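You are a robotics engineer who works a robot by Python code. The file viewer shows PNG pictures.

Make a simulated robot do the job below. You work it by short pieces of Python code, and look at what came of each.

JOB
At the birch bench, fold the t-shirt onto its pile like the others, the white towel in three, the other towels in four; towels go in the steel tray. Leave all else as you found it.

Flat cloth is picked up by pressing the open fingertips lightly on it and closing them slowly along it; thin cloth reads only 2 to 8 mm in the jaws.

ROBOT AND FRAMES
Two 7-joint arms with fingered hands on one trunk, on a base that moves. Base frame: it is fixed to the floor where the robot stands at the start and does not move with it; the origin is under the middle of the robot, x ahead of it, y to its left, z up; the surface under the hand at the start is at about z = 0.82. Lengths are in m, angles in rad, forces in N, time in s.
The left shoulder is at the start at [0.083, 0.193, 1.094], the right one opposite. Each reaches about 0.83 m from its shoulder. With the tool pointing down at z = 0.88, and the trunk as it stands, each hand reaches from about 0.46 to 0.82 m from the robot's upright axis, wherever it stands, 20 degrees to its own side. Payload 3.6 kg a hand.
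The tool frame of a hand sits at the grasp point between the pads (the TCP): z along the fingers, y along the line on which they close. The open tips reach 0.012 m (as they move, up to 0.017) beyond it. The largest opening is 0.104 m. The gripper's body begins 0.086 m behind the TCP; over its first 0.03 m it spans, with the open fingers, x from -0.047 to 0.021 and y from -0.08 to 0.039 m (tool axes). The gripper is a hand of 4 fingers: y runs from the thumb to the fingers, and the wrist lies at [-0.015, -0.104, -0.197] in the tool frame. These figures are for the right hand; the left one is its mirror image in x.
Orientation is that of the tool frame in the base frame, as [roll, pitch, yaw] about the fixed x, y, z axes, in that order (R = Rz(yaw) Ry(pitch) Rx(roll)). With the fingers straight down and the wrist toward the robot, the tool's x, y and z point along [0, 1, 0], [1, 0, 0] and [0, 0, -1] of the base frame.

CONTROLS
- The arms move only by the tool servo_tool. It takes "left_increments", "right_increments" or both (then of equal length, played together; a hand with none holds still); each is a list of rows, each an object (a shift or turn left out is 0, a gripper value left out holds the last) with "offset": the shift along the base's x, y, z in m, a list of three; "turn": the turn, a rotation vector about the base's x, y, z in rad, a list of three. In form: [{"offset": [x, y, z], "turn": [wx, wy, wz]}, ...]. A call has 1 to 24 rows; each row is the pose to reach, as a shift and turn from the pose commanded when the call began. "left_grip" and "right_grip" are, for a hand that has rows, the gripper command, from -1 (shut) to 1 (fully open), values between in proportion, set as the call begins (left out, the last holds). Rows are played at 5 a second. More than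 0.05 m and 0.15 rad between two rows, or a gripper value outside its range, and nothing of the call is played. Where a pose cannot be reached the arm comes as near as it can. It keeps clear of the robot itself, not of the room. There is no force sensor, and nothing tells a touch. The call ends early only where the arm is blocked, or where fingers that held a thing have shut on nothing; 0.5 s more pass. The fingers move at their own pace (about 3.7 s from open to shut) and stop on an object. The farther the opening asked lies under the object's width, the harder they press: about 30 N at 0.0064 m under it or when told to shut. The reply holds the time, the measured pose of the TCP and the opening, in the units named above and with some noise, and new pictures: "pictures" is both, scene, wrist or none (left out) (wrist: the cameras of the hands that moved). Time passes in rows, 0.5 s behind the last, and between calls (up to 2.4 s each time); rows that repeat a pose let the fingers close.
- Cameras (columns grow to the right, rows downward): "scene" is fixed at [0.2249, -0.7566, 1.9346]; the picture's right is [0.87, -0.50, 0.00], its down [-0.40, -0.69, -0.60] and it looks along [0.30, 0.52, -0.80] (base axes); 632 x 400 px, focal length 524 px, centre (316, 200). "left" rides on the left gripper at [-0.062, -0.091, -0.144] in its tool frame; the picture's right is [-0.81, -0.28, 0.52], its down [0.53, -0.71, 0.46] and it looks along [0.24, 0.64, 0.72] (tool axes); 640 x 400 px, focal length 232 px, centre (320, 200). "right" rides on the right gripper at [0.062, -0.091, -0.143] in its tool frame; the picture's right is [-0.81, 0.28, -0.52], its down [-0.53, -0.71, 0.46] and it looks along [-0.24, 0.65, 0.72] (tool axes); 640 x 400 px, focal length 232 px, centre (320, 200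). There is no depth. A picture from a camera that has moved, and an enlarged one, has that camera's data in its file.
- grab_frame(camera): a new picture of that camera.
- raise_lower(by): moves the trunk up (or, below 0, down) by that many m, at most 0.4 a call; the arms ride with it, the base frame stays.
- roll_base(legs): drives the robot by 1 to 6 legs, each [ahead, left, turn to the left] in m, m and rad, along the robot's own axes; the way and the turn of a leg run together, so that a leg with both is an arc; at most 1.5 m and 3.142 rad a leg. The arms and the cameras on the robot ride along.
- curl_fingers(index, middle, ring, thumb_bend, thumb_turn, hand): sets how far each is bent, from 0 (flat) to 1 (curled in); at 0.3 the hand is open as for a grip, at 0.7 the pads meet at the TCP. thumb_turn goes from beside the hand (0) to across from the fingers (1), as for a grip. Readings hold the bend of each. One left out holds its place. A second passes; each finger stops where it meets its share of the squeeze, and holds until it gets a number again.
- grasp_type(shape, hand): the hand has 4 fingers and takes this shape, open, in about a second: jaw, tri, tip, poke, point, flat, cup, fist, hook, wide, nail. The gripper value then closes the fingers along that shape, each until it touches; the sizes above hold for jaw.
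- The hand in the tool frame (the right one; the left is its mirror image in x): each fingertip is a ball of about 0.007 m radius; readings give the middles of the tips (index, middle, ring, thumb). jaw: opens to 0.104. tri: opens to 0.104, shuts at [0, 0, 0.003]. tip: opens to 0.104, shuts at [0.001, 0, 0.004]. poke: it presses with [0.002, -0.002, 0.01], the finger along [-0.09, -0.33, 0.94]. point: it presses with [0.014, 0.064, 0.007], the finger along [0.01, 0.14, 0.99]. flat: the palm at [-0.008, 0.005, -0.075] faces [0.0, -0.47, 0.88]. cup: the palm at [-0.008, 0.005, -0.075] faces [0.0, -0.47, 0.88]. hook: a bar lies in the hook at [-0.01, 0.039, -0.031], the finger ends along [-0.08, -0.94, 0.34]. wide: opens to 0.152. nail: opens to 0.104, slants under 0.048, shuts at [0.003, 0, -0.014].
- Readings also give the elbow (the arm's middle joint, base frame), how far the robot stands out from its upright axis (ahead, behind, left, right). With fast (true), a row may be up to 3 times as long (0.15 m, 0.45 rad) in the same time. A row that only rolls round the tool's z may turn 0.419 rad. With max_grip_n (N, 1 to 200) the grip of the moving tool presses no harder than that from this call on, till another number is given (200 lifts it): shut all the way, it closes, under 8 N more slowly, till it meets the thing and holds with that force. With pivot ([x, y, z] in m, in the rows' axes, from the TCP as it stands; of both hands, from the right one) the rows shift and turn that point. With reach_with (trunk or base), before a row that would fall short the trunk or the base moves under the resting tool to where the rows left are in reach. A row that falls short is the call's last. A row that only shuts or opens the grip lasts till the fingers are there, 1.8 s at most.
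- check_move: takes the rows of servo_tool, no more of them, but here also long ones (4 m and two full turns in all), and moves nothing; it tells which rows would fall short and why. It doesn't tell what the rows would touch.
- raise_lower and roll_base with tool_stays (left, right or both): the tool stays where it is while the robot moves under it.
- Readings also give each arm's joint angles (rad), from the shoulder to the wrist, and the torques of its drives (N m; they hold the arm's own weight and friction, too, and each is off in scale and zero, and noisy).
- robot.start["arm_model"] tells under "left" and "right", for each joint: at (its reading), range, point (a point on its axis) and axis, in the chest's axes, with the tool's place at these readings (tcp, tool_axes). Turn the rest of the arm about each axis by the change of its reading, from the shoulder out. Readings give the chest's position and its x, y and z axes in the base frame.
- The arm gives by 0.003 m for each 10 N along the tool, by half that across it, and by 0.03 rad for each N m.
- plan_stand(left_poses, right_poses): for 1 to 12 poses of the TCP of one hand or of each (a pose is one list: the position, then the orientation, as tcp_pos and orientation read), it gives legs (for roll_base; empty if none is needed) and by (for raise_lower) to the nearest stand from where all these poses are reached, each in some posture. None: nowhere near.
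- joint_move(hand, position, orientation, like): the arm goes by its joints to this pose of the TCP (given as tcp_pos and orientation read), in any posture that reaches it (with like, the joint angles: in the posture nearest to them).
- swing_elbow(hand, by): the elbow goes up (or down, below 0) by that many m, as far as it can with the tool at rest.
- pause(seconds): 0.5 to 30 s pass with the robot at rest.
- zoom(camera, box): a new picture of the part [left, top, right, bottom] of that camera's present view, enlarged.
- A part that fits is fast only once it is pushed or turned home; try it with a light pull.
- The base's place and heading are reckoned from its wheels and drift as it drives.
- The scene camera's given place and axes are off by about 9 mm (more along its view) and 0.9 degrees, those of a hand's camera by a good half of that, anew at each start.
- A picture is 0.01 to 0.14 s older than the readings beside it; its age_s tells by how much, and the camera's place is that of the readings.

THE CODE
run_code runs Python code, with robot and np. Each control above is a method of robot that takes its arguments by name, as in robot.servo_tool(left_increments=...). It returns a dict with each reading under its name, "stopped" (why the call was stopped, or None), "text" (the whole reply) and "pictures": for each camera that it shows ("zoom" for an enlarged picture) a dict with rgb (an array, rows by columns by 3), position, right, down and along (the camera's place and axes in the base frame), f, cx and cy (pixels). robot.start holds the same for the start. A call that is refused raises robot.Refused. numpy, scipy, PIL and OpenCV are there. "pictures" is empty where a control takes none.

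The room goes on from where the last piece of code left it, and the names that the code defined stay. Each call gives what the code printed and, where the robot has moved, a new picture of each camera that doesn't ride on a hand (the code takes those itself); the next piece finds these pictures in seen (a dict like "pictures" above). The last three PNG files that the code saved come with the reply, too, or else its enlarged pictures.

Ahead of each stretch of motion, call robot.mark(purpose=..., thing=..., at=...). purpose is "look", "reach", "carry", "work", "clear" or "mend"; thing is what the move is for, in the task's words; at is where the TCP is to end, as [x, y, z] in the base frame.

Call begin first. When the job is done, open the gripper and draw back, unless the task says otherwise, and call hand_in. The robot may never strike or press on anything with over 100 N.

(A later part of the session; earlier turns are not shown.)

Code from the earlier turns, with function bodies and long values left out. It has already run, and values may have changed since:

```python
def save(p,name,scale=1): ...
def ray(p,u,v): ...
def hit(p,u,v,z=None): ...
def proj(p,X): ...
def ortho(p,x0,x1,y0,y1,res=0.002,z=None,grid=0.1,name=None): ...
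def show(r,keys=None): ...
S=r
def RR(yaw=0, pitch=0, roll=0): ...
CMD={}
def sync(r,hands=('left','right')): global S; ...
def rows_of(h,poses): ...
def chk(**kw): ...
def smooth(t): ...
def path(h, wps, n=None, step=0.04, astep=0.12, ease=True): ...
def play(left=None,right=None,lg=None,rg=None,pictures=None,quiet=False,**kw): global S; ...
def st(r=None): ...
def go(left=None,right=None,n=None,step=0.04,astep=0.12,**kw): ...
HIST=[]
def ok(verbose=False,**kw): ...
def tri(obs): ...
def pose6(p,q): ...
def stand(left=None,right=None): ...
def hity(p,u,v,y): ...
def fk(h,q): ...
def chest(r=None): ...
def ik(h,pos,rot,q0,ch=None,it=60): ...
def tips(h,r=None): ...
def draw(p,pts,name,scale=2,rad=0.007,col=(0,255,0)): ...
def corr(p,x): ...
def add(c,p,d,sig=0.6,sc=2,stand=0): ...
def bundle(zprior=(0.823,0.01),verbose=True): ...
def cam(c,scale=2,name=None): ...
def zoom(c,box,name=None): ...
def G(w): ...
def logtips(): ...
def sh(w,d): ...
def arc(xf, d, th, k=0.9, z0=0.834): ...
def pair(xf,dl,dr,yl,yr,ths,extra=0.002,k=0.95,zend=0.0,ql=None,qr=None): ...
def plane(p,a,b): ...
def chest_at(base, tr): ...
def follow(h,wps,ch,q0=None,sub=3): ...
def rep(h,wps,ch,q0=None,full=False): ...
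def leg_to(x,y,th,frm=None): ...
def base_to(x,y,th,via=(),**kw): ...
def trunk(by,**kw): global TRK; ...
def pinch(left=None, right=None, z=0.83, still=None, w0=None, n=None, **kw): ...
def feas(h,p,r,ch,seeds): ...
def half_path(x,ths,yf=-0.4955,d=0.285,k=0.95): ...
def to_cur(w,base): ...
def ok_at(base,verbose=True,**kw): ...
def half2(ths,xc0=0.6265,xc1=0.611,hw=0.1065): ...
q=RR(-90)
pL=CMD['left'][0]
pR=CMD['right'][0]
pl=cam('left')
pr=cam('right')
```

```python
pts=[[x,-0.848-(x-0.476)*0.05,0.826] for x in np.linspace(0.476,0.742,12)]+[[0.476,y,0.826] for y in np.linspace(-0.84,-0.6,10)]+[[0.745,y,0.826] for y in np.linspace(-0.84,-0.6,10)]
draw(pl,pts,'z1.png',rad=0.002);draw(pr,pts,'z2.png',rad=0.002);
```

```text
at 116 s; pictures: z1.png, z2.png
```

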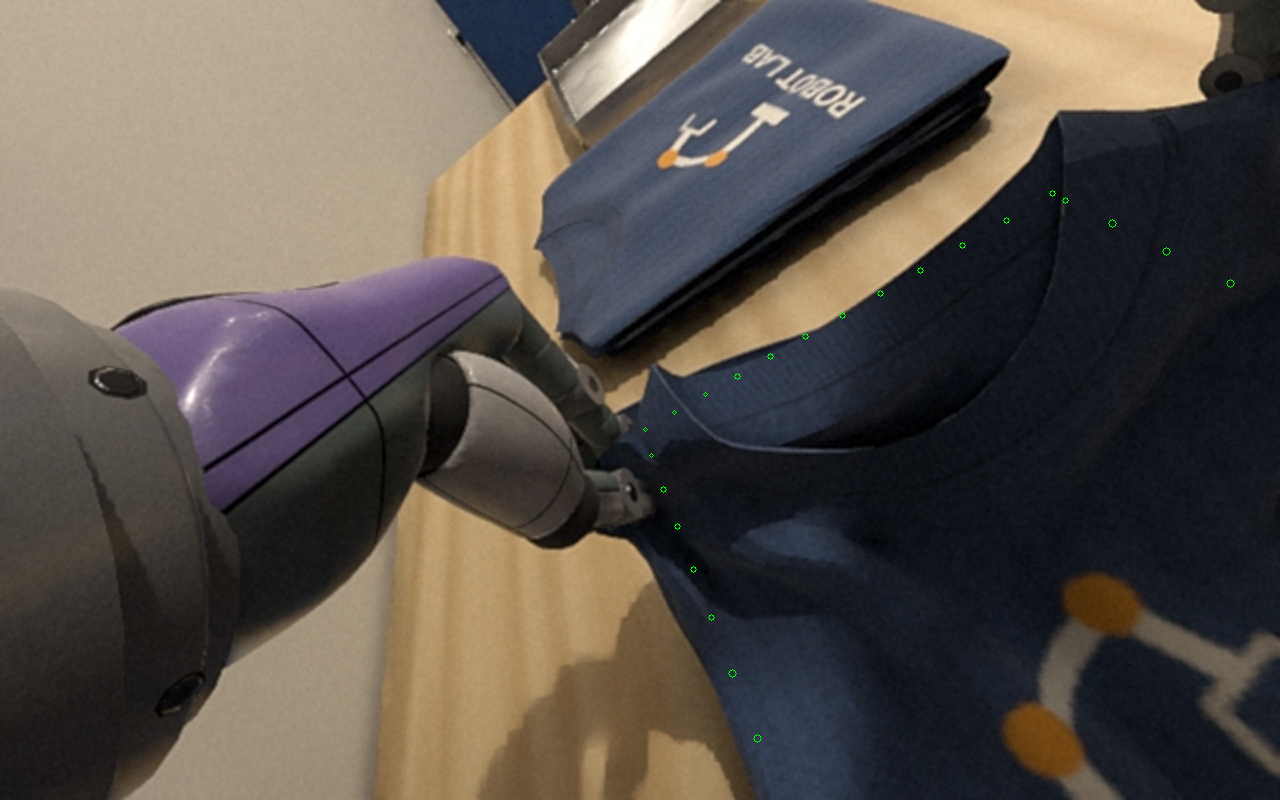

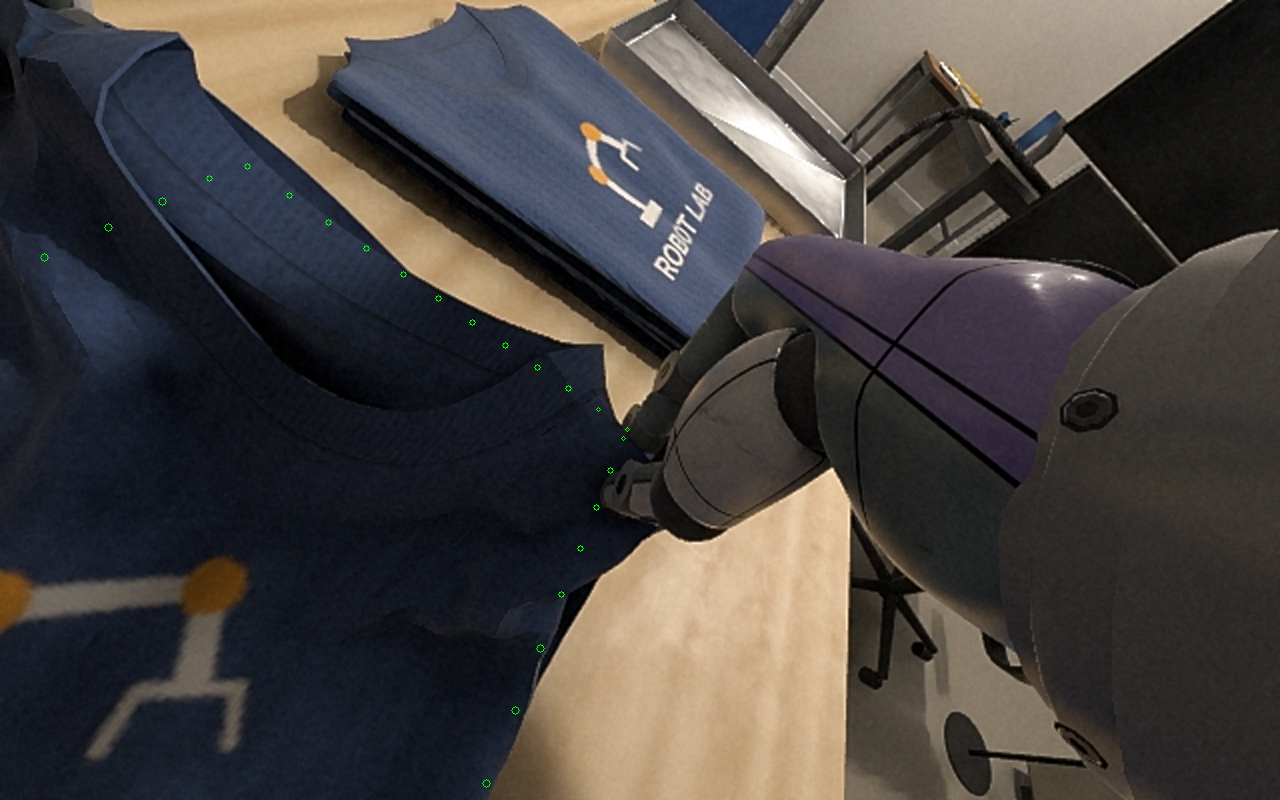

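```python
wl=[([0.722,-0.70,1.02],q),([0.722,-0.66,1.07],q)];wr=[([0.502,-0.69,1.02],q),([0.502,-0.652,1.07],q)]
if ok(True,left=wl,right=wr):
    go(left=wl,right=wr,step=0.022); logtips()
pl=cam('left');pr=cam('right')
```

```text
left [0.7223, -0.66, 1.0699] err mm [ 0.3  0.  -0.1] ang 0.003 w 0.0 elbow [0.671, -0.351, 1.074]
right [0.5024, -0.6524, 1.0699] err mm [ 0.4 -0.4 -0.1] ang 0.003 w 0.0 elbow [0.363, -0.8, 1.338]
t 118.1 base [0.1956, -0.4753, -0.685] chest [0.2395, -0.5091, 1.1824]
('left', 'jaw', 0.0, [[-0.006, 0.005, 0.0054], [0.0102, 0.0037, 0.0045], [0.0281, 0.0007, 0.0002], [-0.0006, -0.0095, 0.0037]])
('right', 'jaw', 0.0, [[0.0049, 0.0054, 0.0042], [-0.0123, 0.0026, 0.0042], [-0.0267, 0.0002, -0.0003], [-0.0002, -0.0102, 0.0025]])
at 119 s; pictures: scene, left.png, right.png
```

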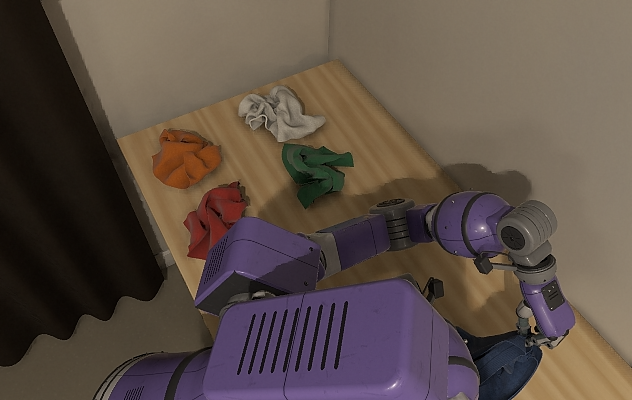

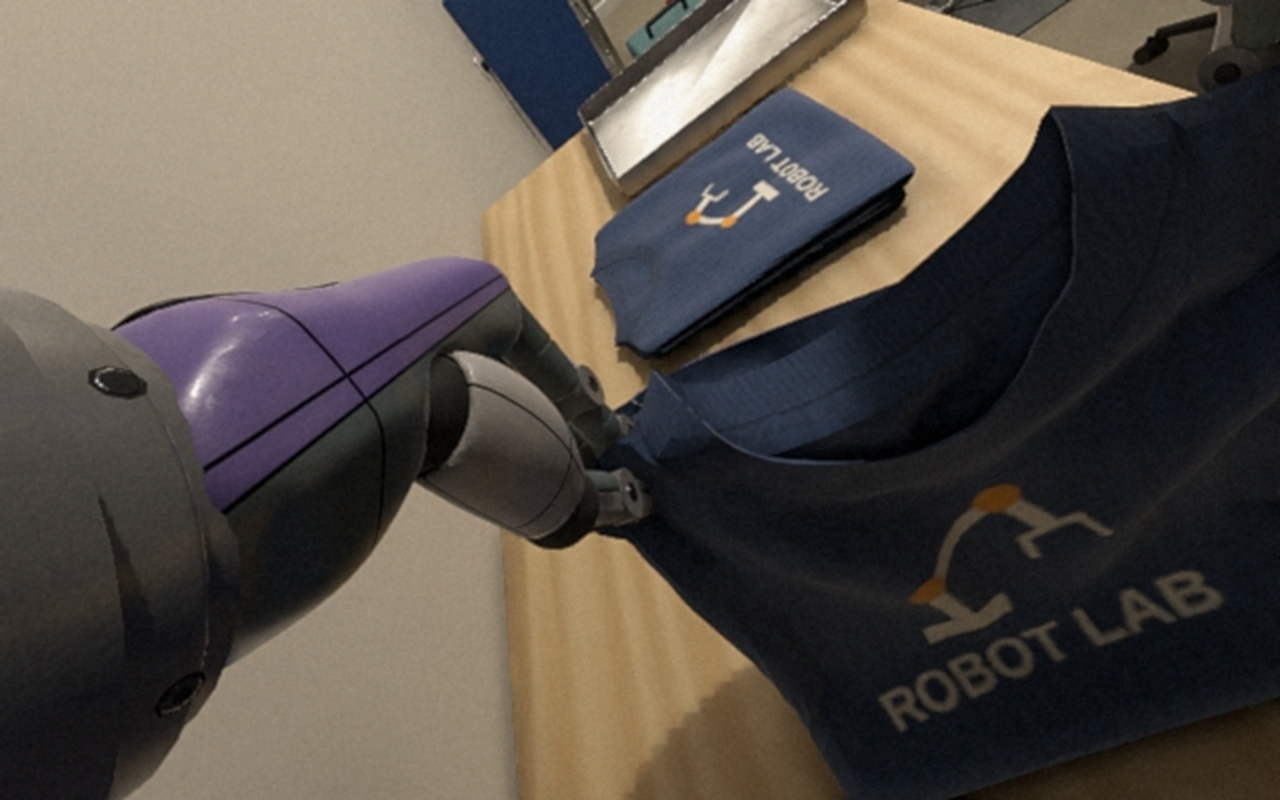

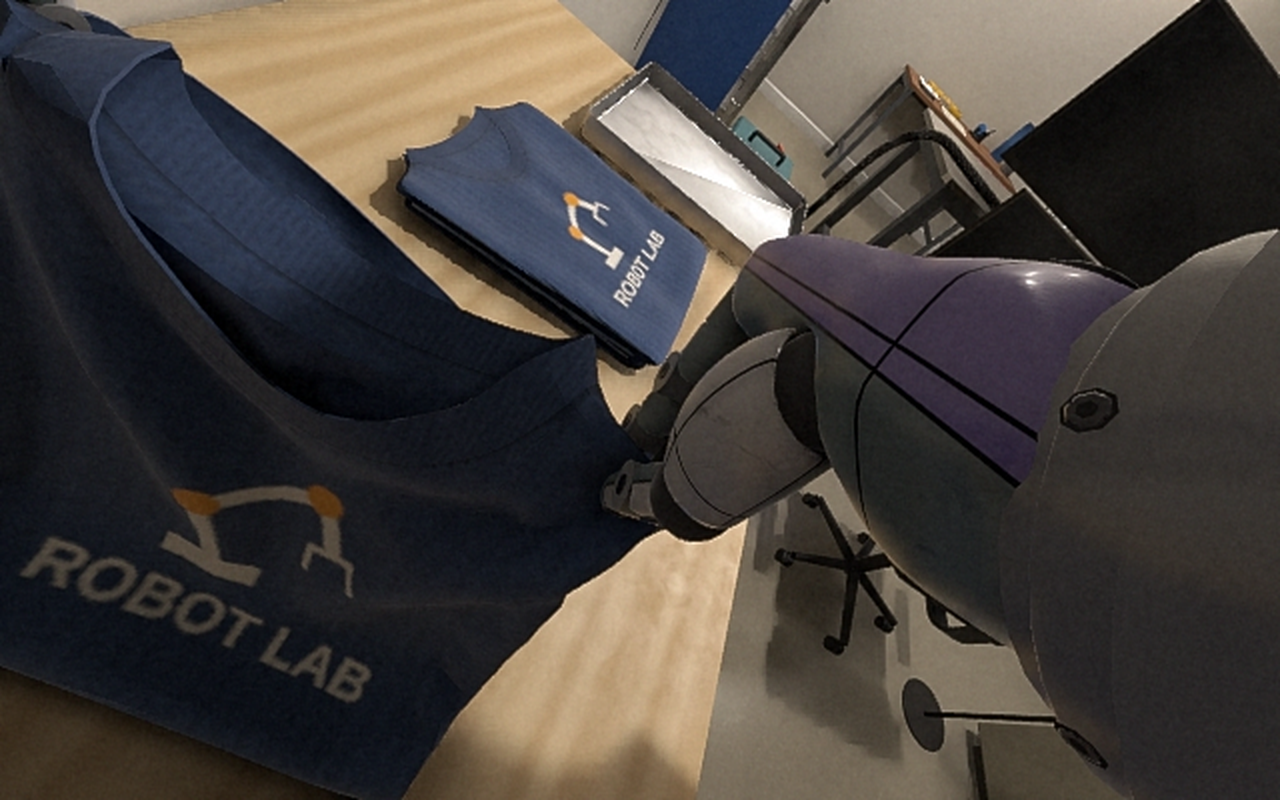

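```python
trunk(0.115)
def duo(c0,a0,c1,a1,hw,n,pitch0=0,pitch1=0):
    A=[];B=[]
    for k in range(1,n+1):
        t=smooth(k/n); c=np.array(c0)*(1-t)+np.array(c1)*t; a=a0+(a1-a0)*t; pt=pitch0+(pitch1-pitch0)*t
        e=np.array([-np.sin(np.radians(a)),np.cos(np.radians(a)),0])
        A.append((c+hw*e,RR(a,pt)));B.append((c-hw*e,RR(a,pt)))
    return A,B
pL=CMD['left'][0];pR=CMD['right'][0]; c0=(pL+pR)/2; hw=np.linalg.norm(pL-pR)/2; a0=np.degrees(np.arctan2(*(pL-pR)[[1,0]]))-90
b=S['robot x, y, heading']; hd=np.degrees(b[2]); print(c0,hw,a0,hd)
c1=np.r_[b[0]+0.43*np.cos(b[2]),b[1]+0.43*np.sin(b[2]),c0[2]]
A,B=duo(c0,a0,c1,hd,hw,14,0,10)
if ok(True,left=A,right=B):
    play(left=A,right=B)
    pl=cam('left');pr=cam('right')
```

```text
left [0.723, -0.6606, 1.1819] err mm [0. 0. 0.] ang 0.000 w 0.0 elbow [0.633, -0.347, 1.208]
right [0.5034, -0.6527, 1.1832] err mm [0. 0. 0.] ang 0.000 w 0.0 elbow [0.334, -0.789, 1.424]
t 120.5 base [0.1957, -0.4754, -0.685] chest [0.1975, -0.4743, 1.3038]
trunk 0.19699999999999998
[ 0.6132  -0.65665  1.18255] 0.10987294935515293 -92.06029848598911 -39.24760896646139
left [0.597, -0.6623, 1.1853] err mm [-1.2  0.1  2.8] ang 0.003 w 0.0 elbow [0.633, -0.356, 1.211]
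right [0.4583, -0.8323, 1.184] err mm [-0.9  0.2  1.4] ang 0.005 w 0.0 elbow [0.113, -0.923, 1.423]
t 124.1 base [0.1956, -0.4753, -0.685] chest [0.1964, -0.4737, 1.3041]
at 125 s; pictures: scene, left.png, right.png
```

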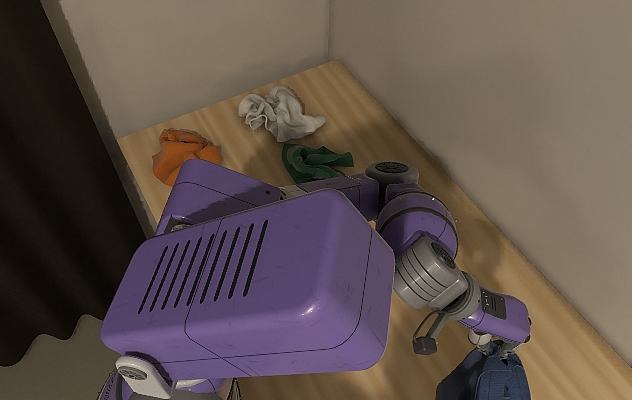

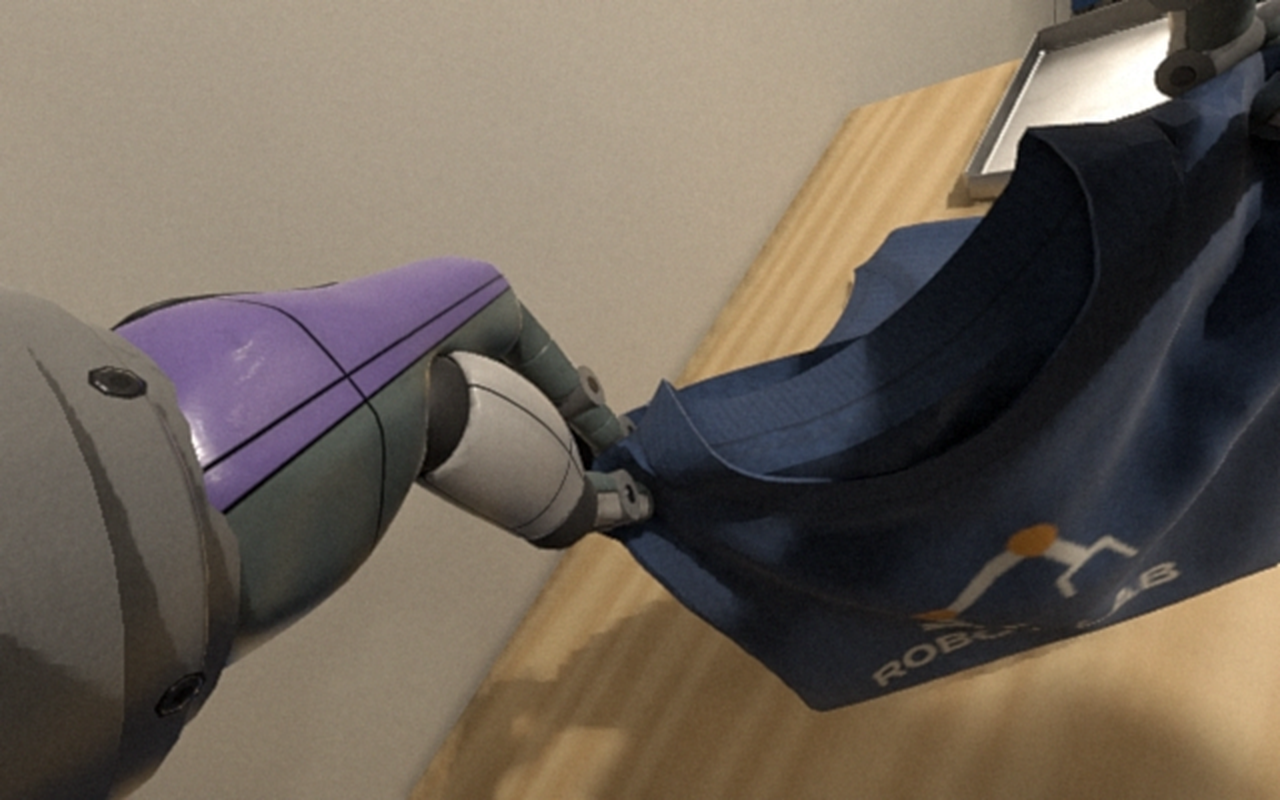

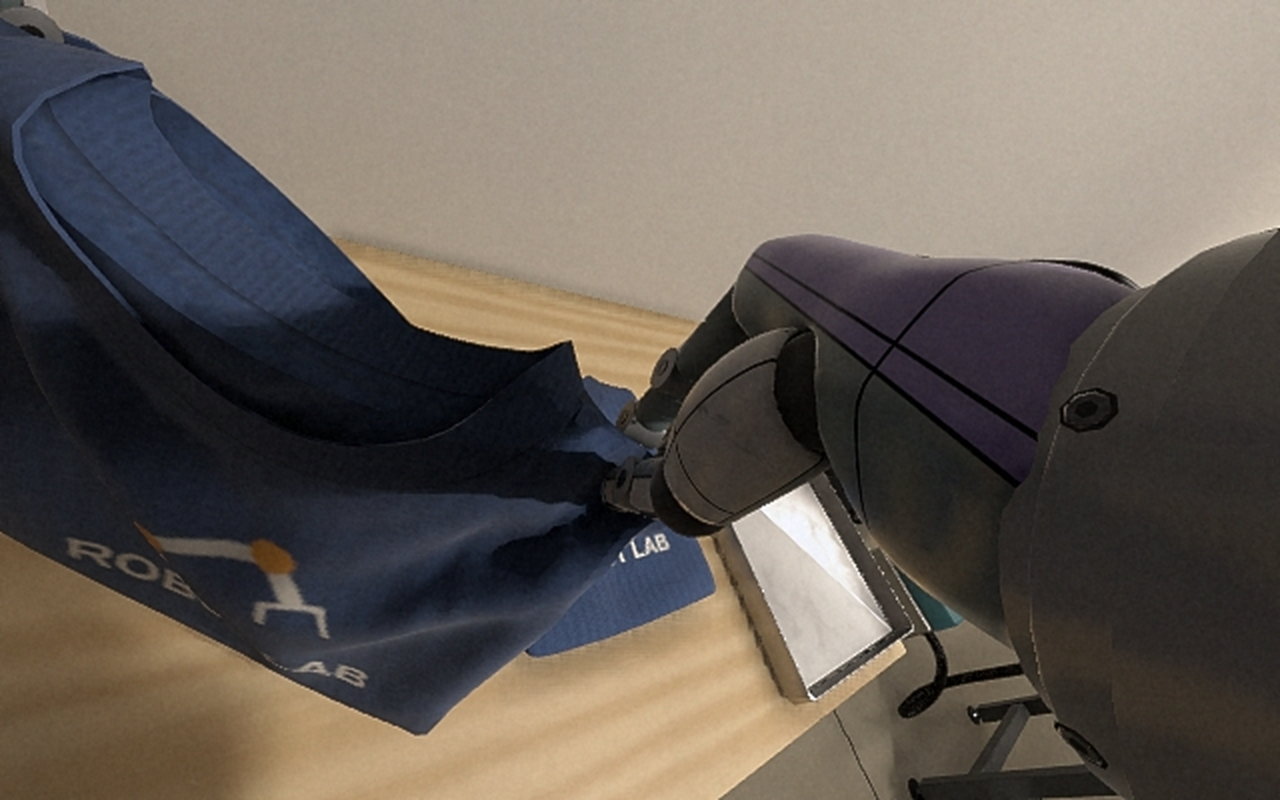

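```python
prev=[h for h in HIST if h[0]=='right'][-2][2]
ortho(prev,-1.5,0.6,-3.0,-0.3,0.003,z=0.03,grid=0.25,name='o1.png')
ortho(pr,-1.5,0.6,-3.0,-0.3,0.003,z=0.03,grid=0.25,name='o2.png')
ortho(pr,0.2,0.9,-1.7,-0.8,0.001,z=0.855,grid=0.05,name='o3.png');
```

```text
at 125 s; pictures: o1.png, o2.png, o3.png
```

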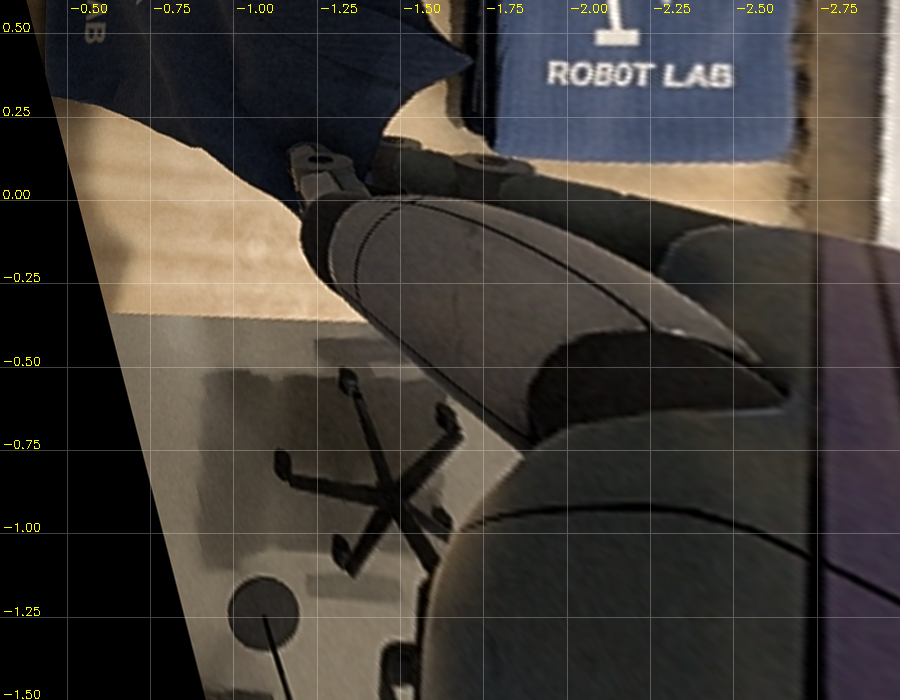

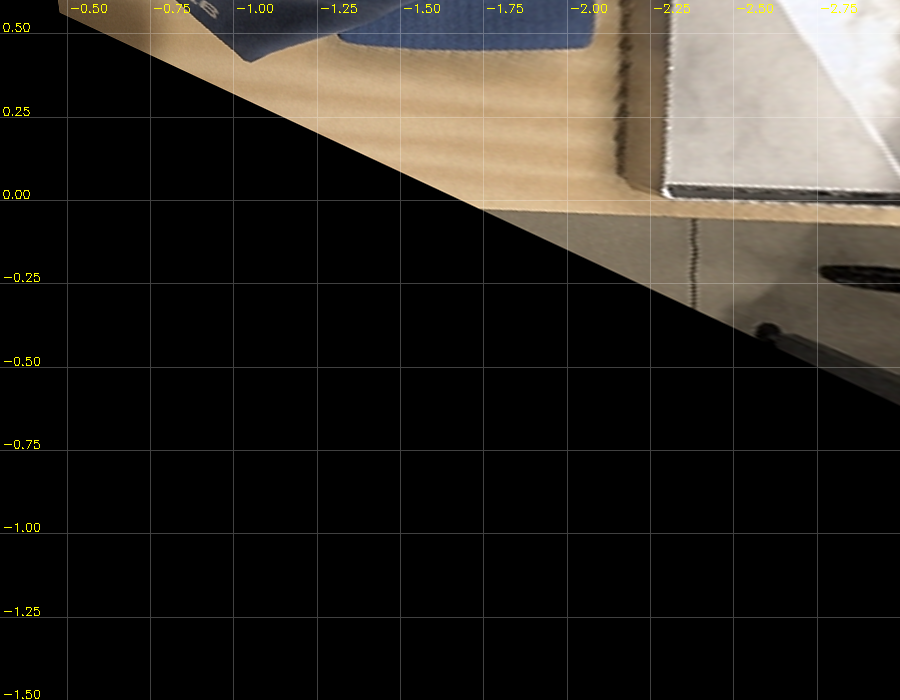

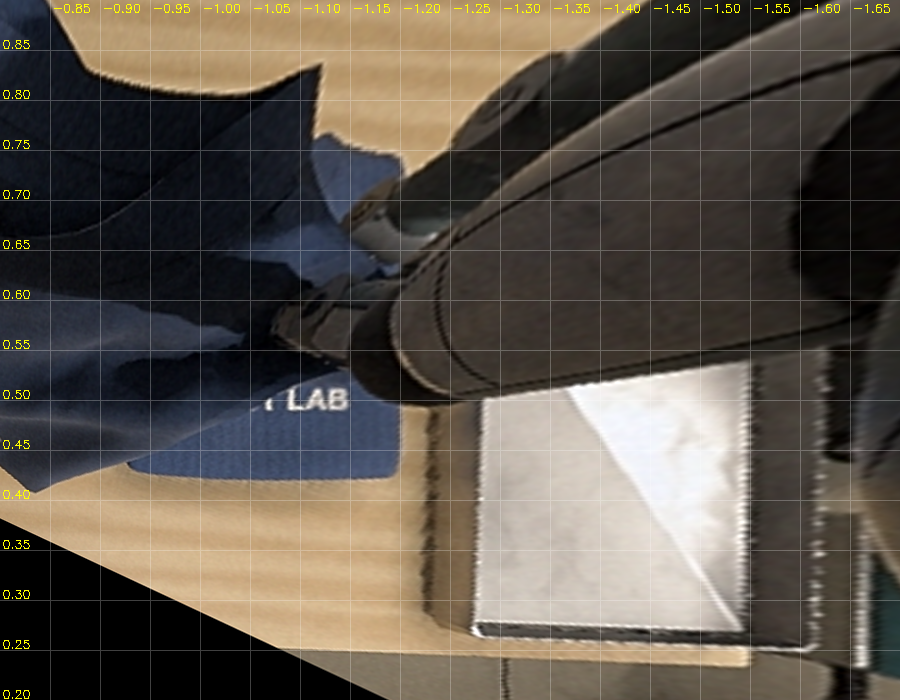

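```python
base_to(0.02,-1.045,-0.035)
pl=cam('left');pr=cam('right')
ortho(pl,0.25,0.9,-1.4,-0.8,0.001,z=0.855,grid=0.05,name='o3.png');
```

```text
left [0.4573, -0.9377, 1.1854] err mm [0. 0. 0.] ang 0.000 w 0.0 elbow [0.296, -0.675, 1.211]
right [0.4533, -1.157, 1.1841] err mm [0. 0. 0.] ang 0.000 w 0.0 elbow [0.238, -1.442, 1.423]
t 130.7 base [0.0302, -1.0351, -0.013] chest [0.0258, -1.0377, 1.3041]
took 6.599999999999994
at 132 s; pictures: scene, left.png, right.png, o3.png
```

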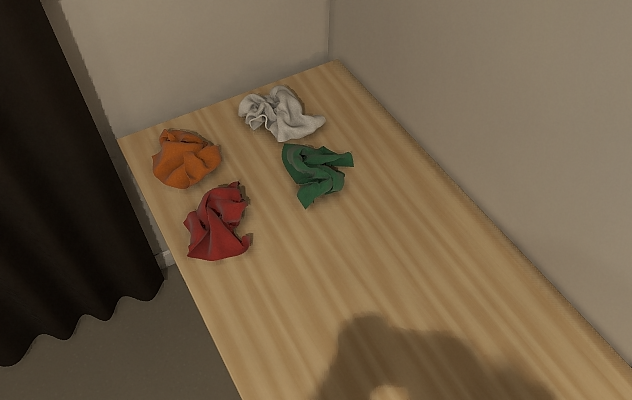

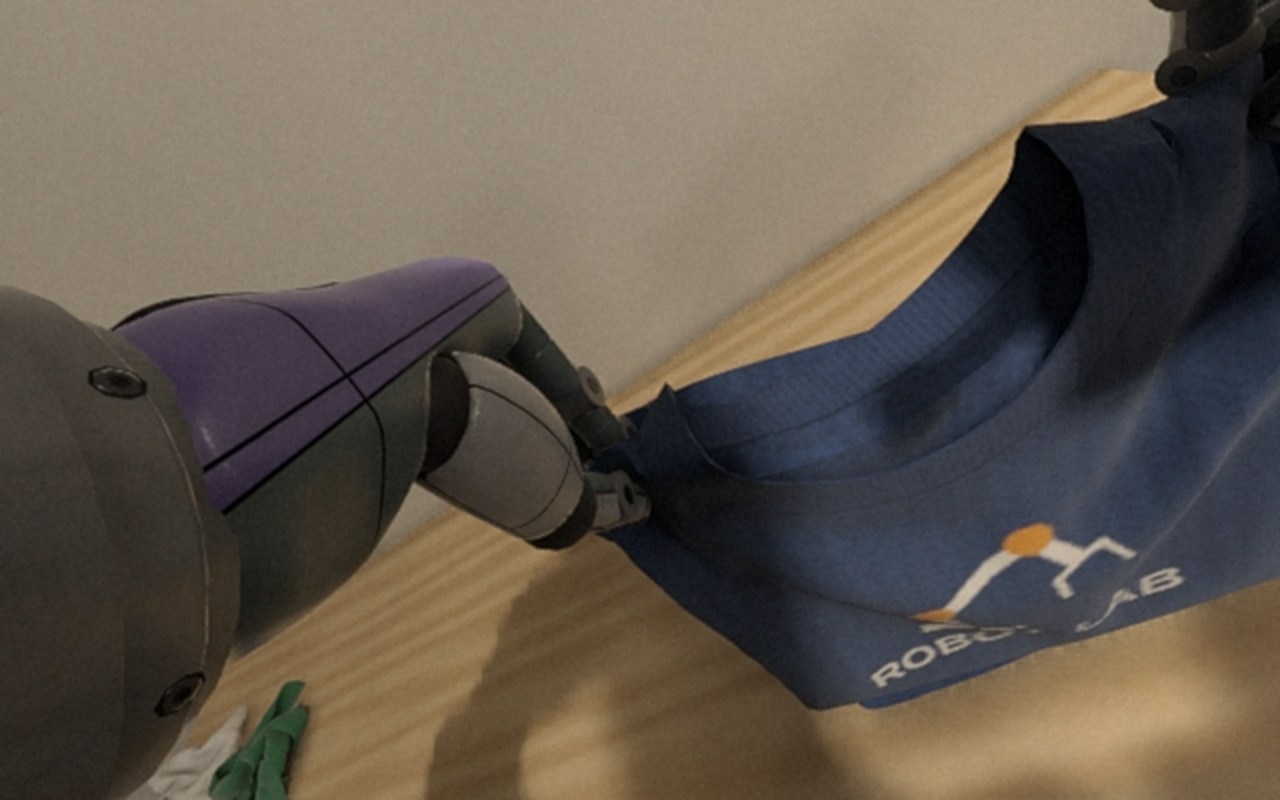

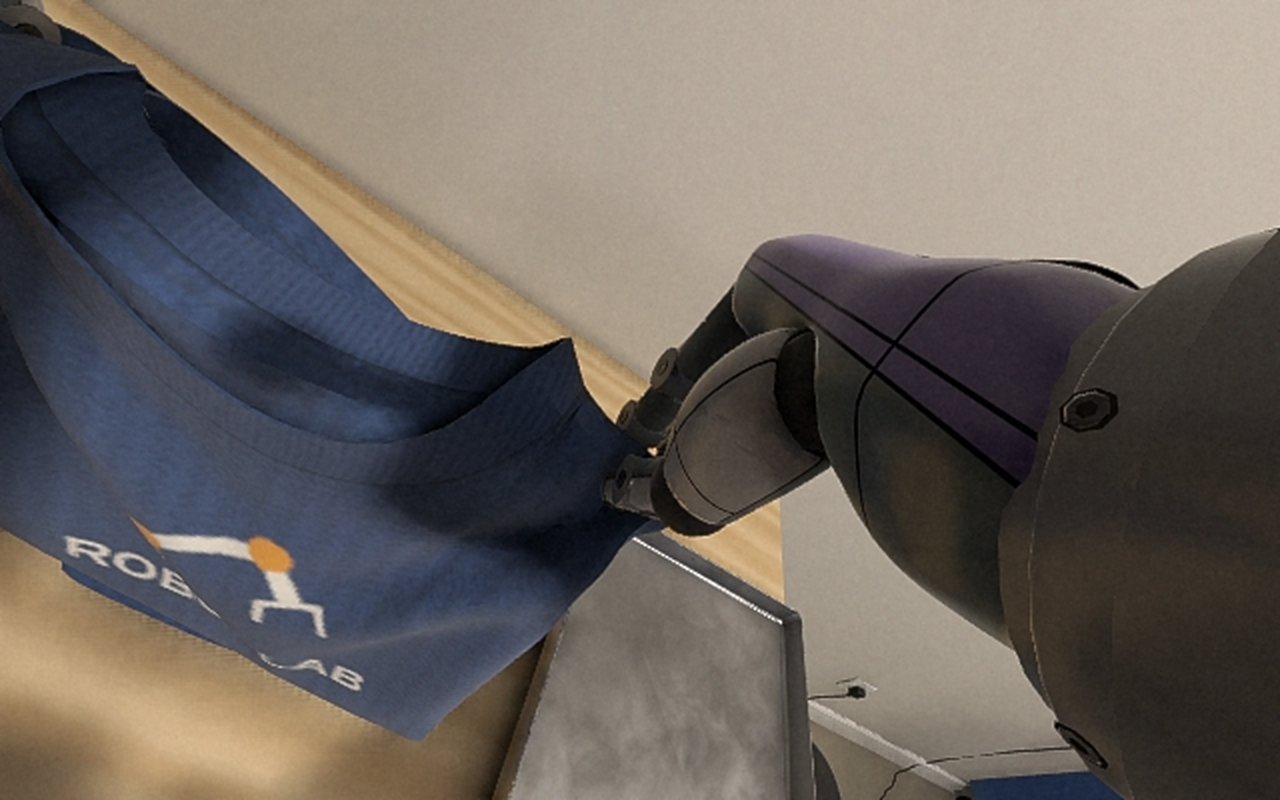

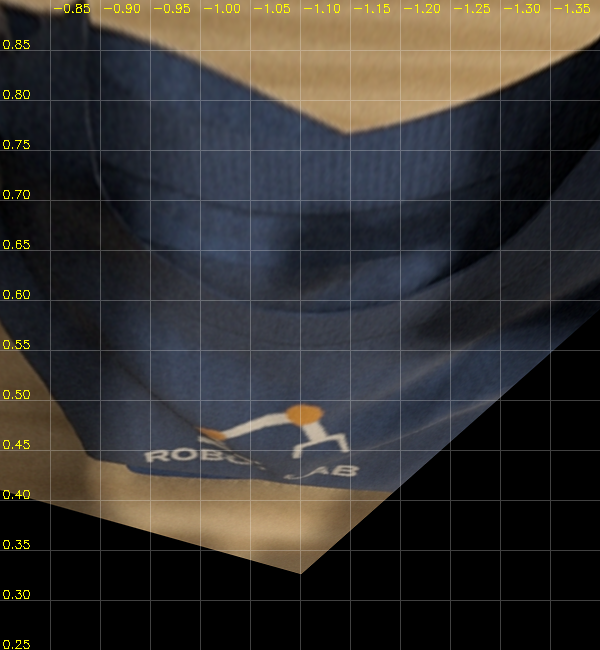

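```python
for nm,a,b_ in [('R',(885,677),(85,551)),('B',(1165,580),(347,678)),('dot2',(1028,540),(270,554)),('pile corner',(862,706),(63,573)),('neckL',(667,381),(135,66)),('neckR',(1027,127),(571,338))]:
    print(nm,tri([(pl,a[0]/2,a[1]/2),(pr,b_[0]/2,b_[1]/2)]))
for zz in(0.87,0.88,0.89,0.9): print(zz,hit(pl,815/2,710/2,zz).round(3),hit(pr,420/2,741/2,zz).round(3))
zl=zoom('left',[380,260,640,400],'z1.png');zr=zoom('right',[0,240,300,400],'z2.png')
```

```text
R (array([ 0.4243, -0.9625,  0.9408]), [array([-0.4, -0.7]), array([-0.8,  0.7])])
B (array([ 0.4095, -1.1142,  0.9571]), [array([-0.9, -0.8]), array([-0.5,  0.9])])
dot2 (array([ 0.4193, -1.0562,  1.0607]), [array([-0.5, -0.6]), array([-0.5,  0.6])])
pile corner (array([ 0.4355, -0.9241,  0.8343]), [array([0.5, 0.9]), array([ 1., -1.])])
neckL (array([ 0.4685, -0.9734,  1.2045]), [array([-0.3, -0.4]), array([-0.3,  0.5])])
neckR (array([ 0.4757, -1.1106,  1.2022]), [array([-0.5, -0.7]), array([-0.4,  0.6])])
0.87 [ 0.439 -0.895  0.87 ] [ 0.409 -1.185  0.87 ]
0.88 [ 0.437 -0.897  0.88 ] [ 0.407 -1.183  0.88 ]
0.89 [ 0.434 -0.9    0.89 ] [ 0.405 -1.181  0.89 ]
0.9 [ 0.432 -0.902  0.9  ] [ 0.404 -1.179  0.9  ]
at 133 s; pictures: z1.png, z2.png
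```

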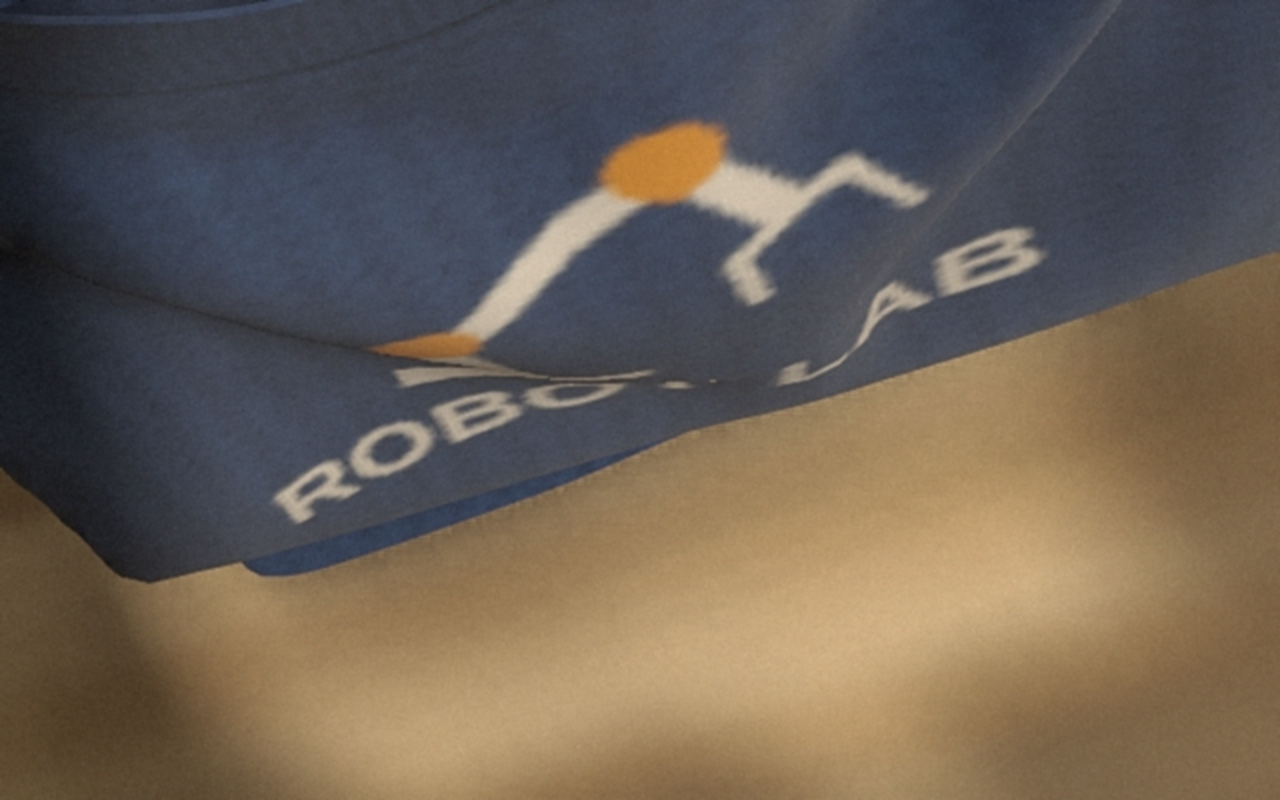

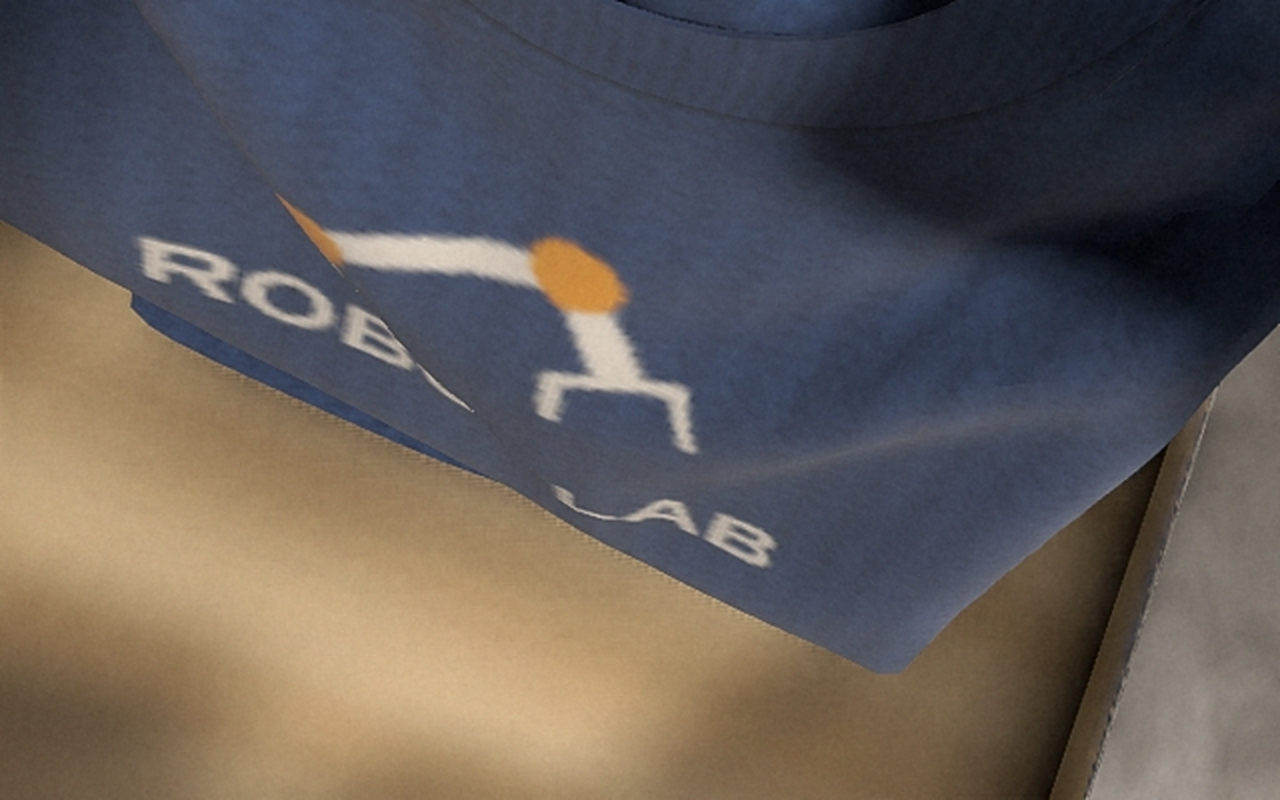

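```python
def duo_wps(wps,hw):
    A=[];B=[]
    for c,a,pt in wps:
        e=np.array([-np.sin(np.radians(a)),np.cos(np.radians(a)),0]); c=np.array(c)
        A.append((c+hw*e,RR(a,pt)));B.append((c-hw*e,RR(a,pt)))
    return A,B
W=[([0.463,-1.068,1.178],-1,10),([0.488,-1.069,1.150],-1,10),([0.552,-1.070,1.085],-1.5,12),([0.632,-1.071,1.005],-1.5,14),([0.695,-1.072,0.935],-1.5,15),([0.722,-1.072,0.895],-1.5,15),([0.745,-1.072,0.895],-1.5,15)]
A,B=duo_wps(W,hw+0.001)
print(ok(True,left=A,right=B))
```

```text
left hand would fall short: row 7 (row 7: the arm is stretched; short by 0.004 m and 0.0 rad; the last pose is in reach with the trunk moved by -0.05 m; with reach_with the robot looks for a place from which the rows are in reach)
False
at 133 s; pictures: scene
```

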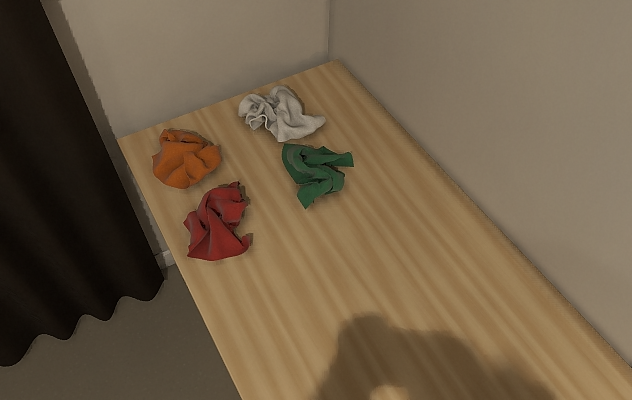

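```python
robot.mark(purpose='carry',thing='t-shirt',at=[0.722,-1.072,0.895])
go(left=A[:3],right=B[:3],step=0.016)
trunk(-0.07,tool_stays='both')
pl=cam('left');pr=cam('right')
```

```text
left [0.555, -0.9588, 1.0848] err mm [ 0.1  0.4 -0.2] ang 0.007 w 0.0 elbow [0.294, -0.687, 1.186]
right [0.5493, -1.1803, 1.0847] err mm [ 0.2  0.5 -0.3] ang 0.004 w 0.0 elbow [0.277, -1.429, 1.36]
t 135.8 base [0.0302, -1.0352, -0.013] chest [0.0261, -1.0374, 1.3041]
left [0.555, -0.9587, 1.0864] err mm [0. 0. 0.] ang 0.000 w 0.0 elbow [0.344, -0.691, 1.127]
right [0.5488, -1.1806, 1.0862] err mm [0. 0. 0.] ang 0.000 w 0.0 elbow [0.288, -1.451, 1.311]
t 137.6 base [0.0302, -1.0352, -0.013] chest [0.0678, -1.0382, 1.2314]
trunk 0.127
at 138 s; pictures: scene, left.png, right.png
```

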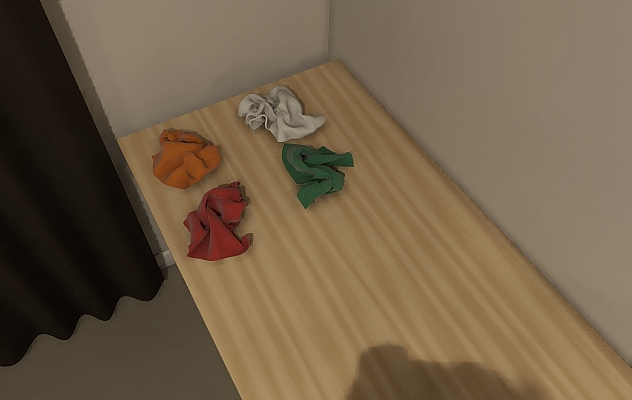

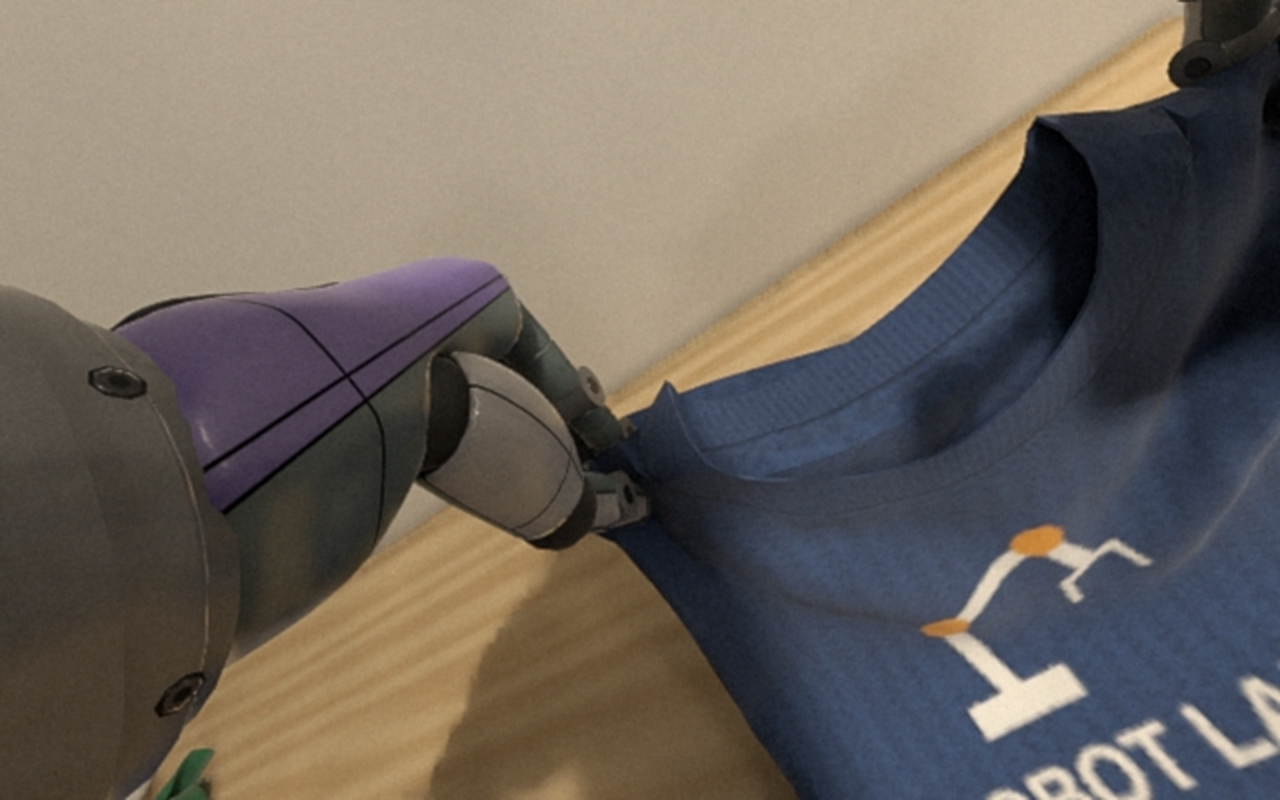

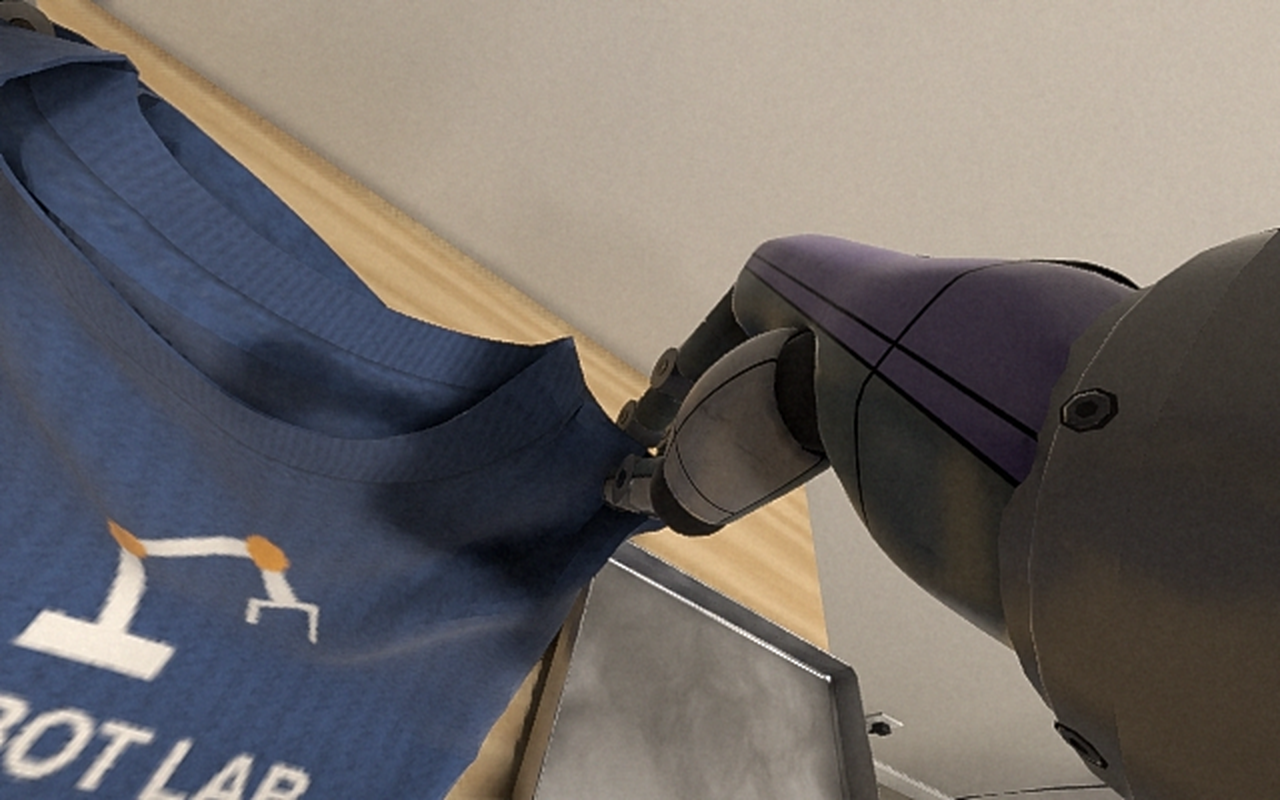

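```python
print(tri([(pl,990/2,741/2),(pr,16/2,641/2)]),tri([(pl,1088/2,693/2),(pr,151/2,680/2)]))
if ok(True,left=A[3:],right=B[3:]):
    go(left=A[3:6],right=B[3:6],step=0.018)
pl=cam('left');pr=cam('right')
```

```text
(array([ 0.4772, -1.0173,  0.8947]), [array([-1.2, -1.8]), array([-2.1,  1.9])]) (array([ 0.48  , -1.0651,  0.8904]), [array([-0.9, -1.1]), array([-1. ,  1.2])])
left [0.7249, -0.962, 0.8948] err mm [-0.  -0.8 -0.2] ang 0.004 w 0.0 elbow [0.348, -0.762, 1.067]
right [0.7194, -1.1827, 0.8942] err mm [ 0.3  0.1 -0.8] ang 0.005 w 0.0 elbow [0.368, -1.356, 1.191]
t 141.5 base [0.0302, -1.0352, -0.013] chest [0.0674, -1.0381, 1.2313]
at 142 s; pictures: scene, left.png, right.png
```

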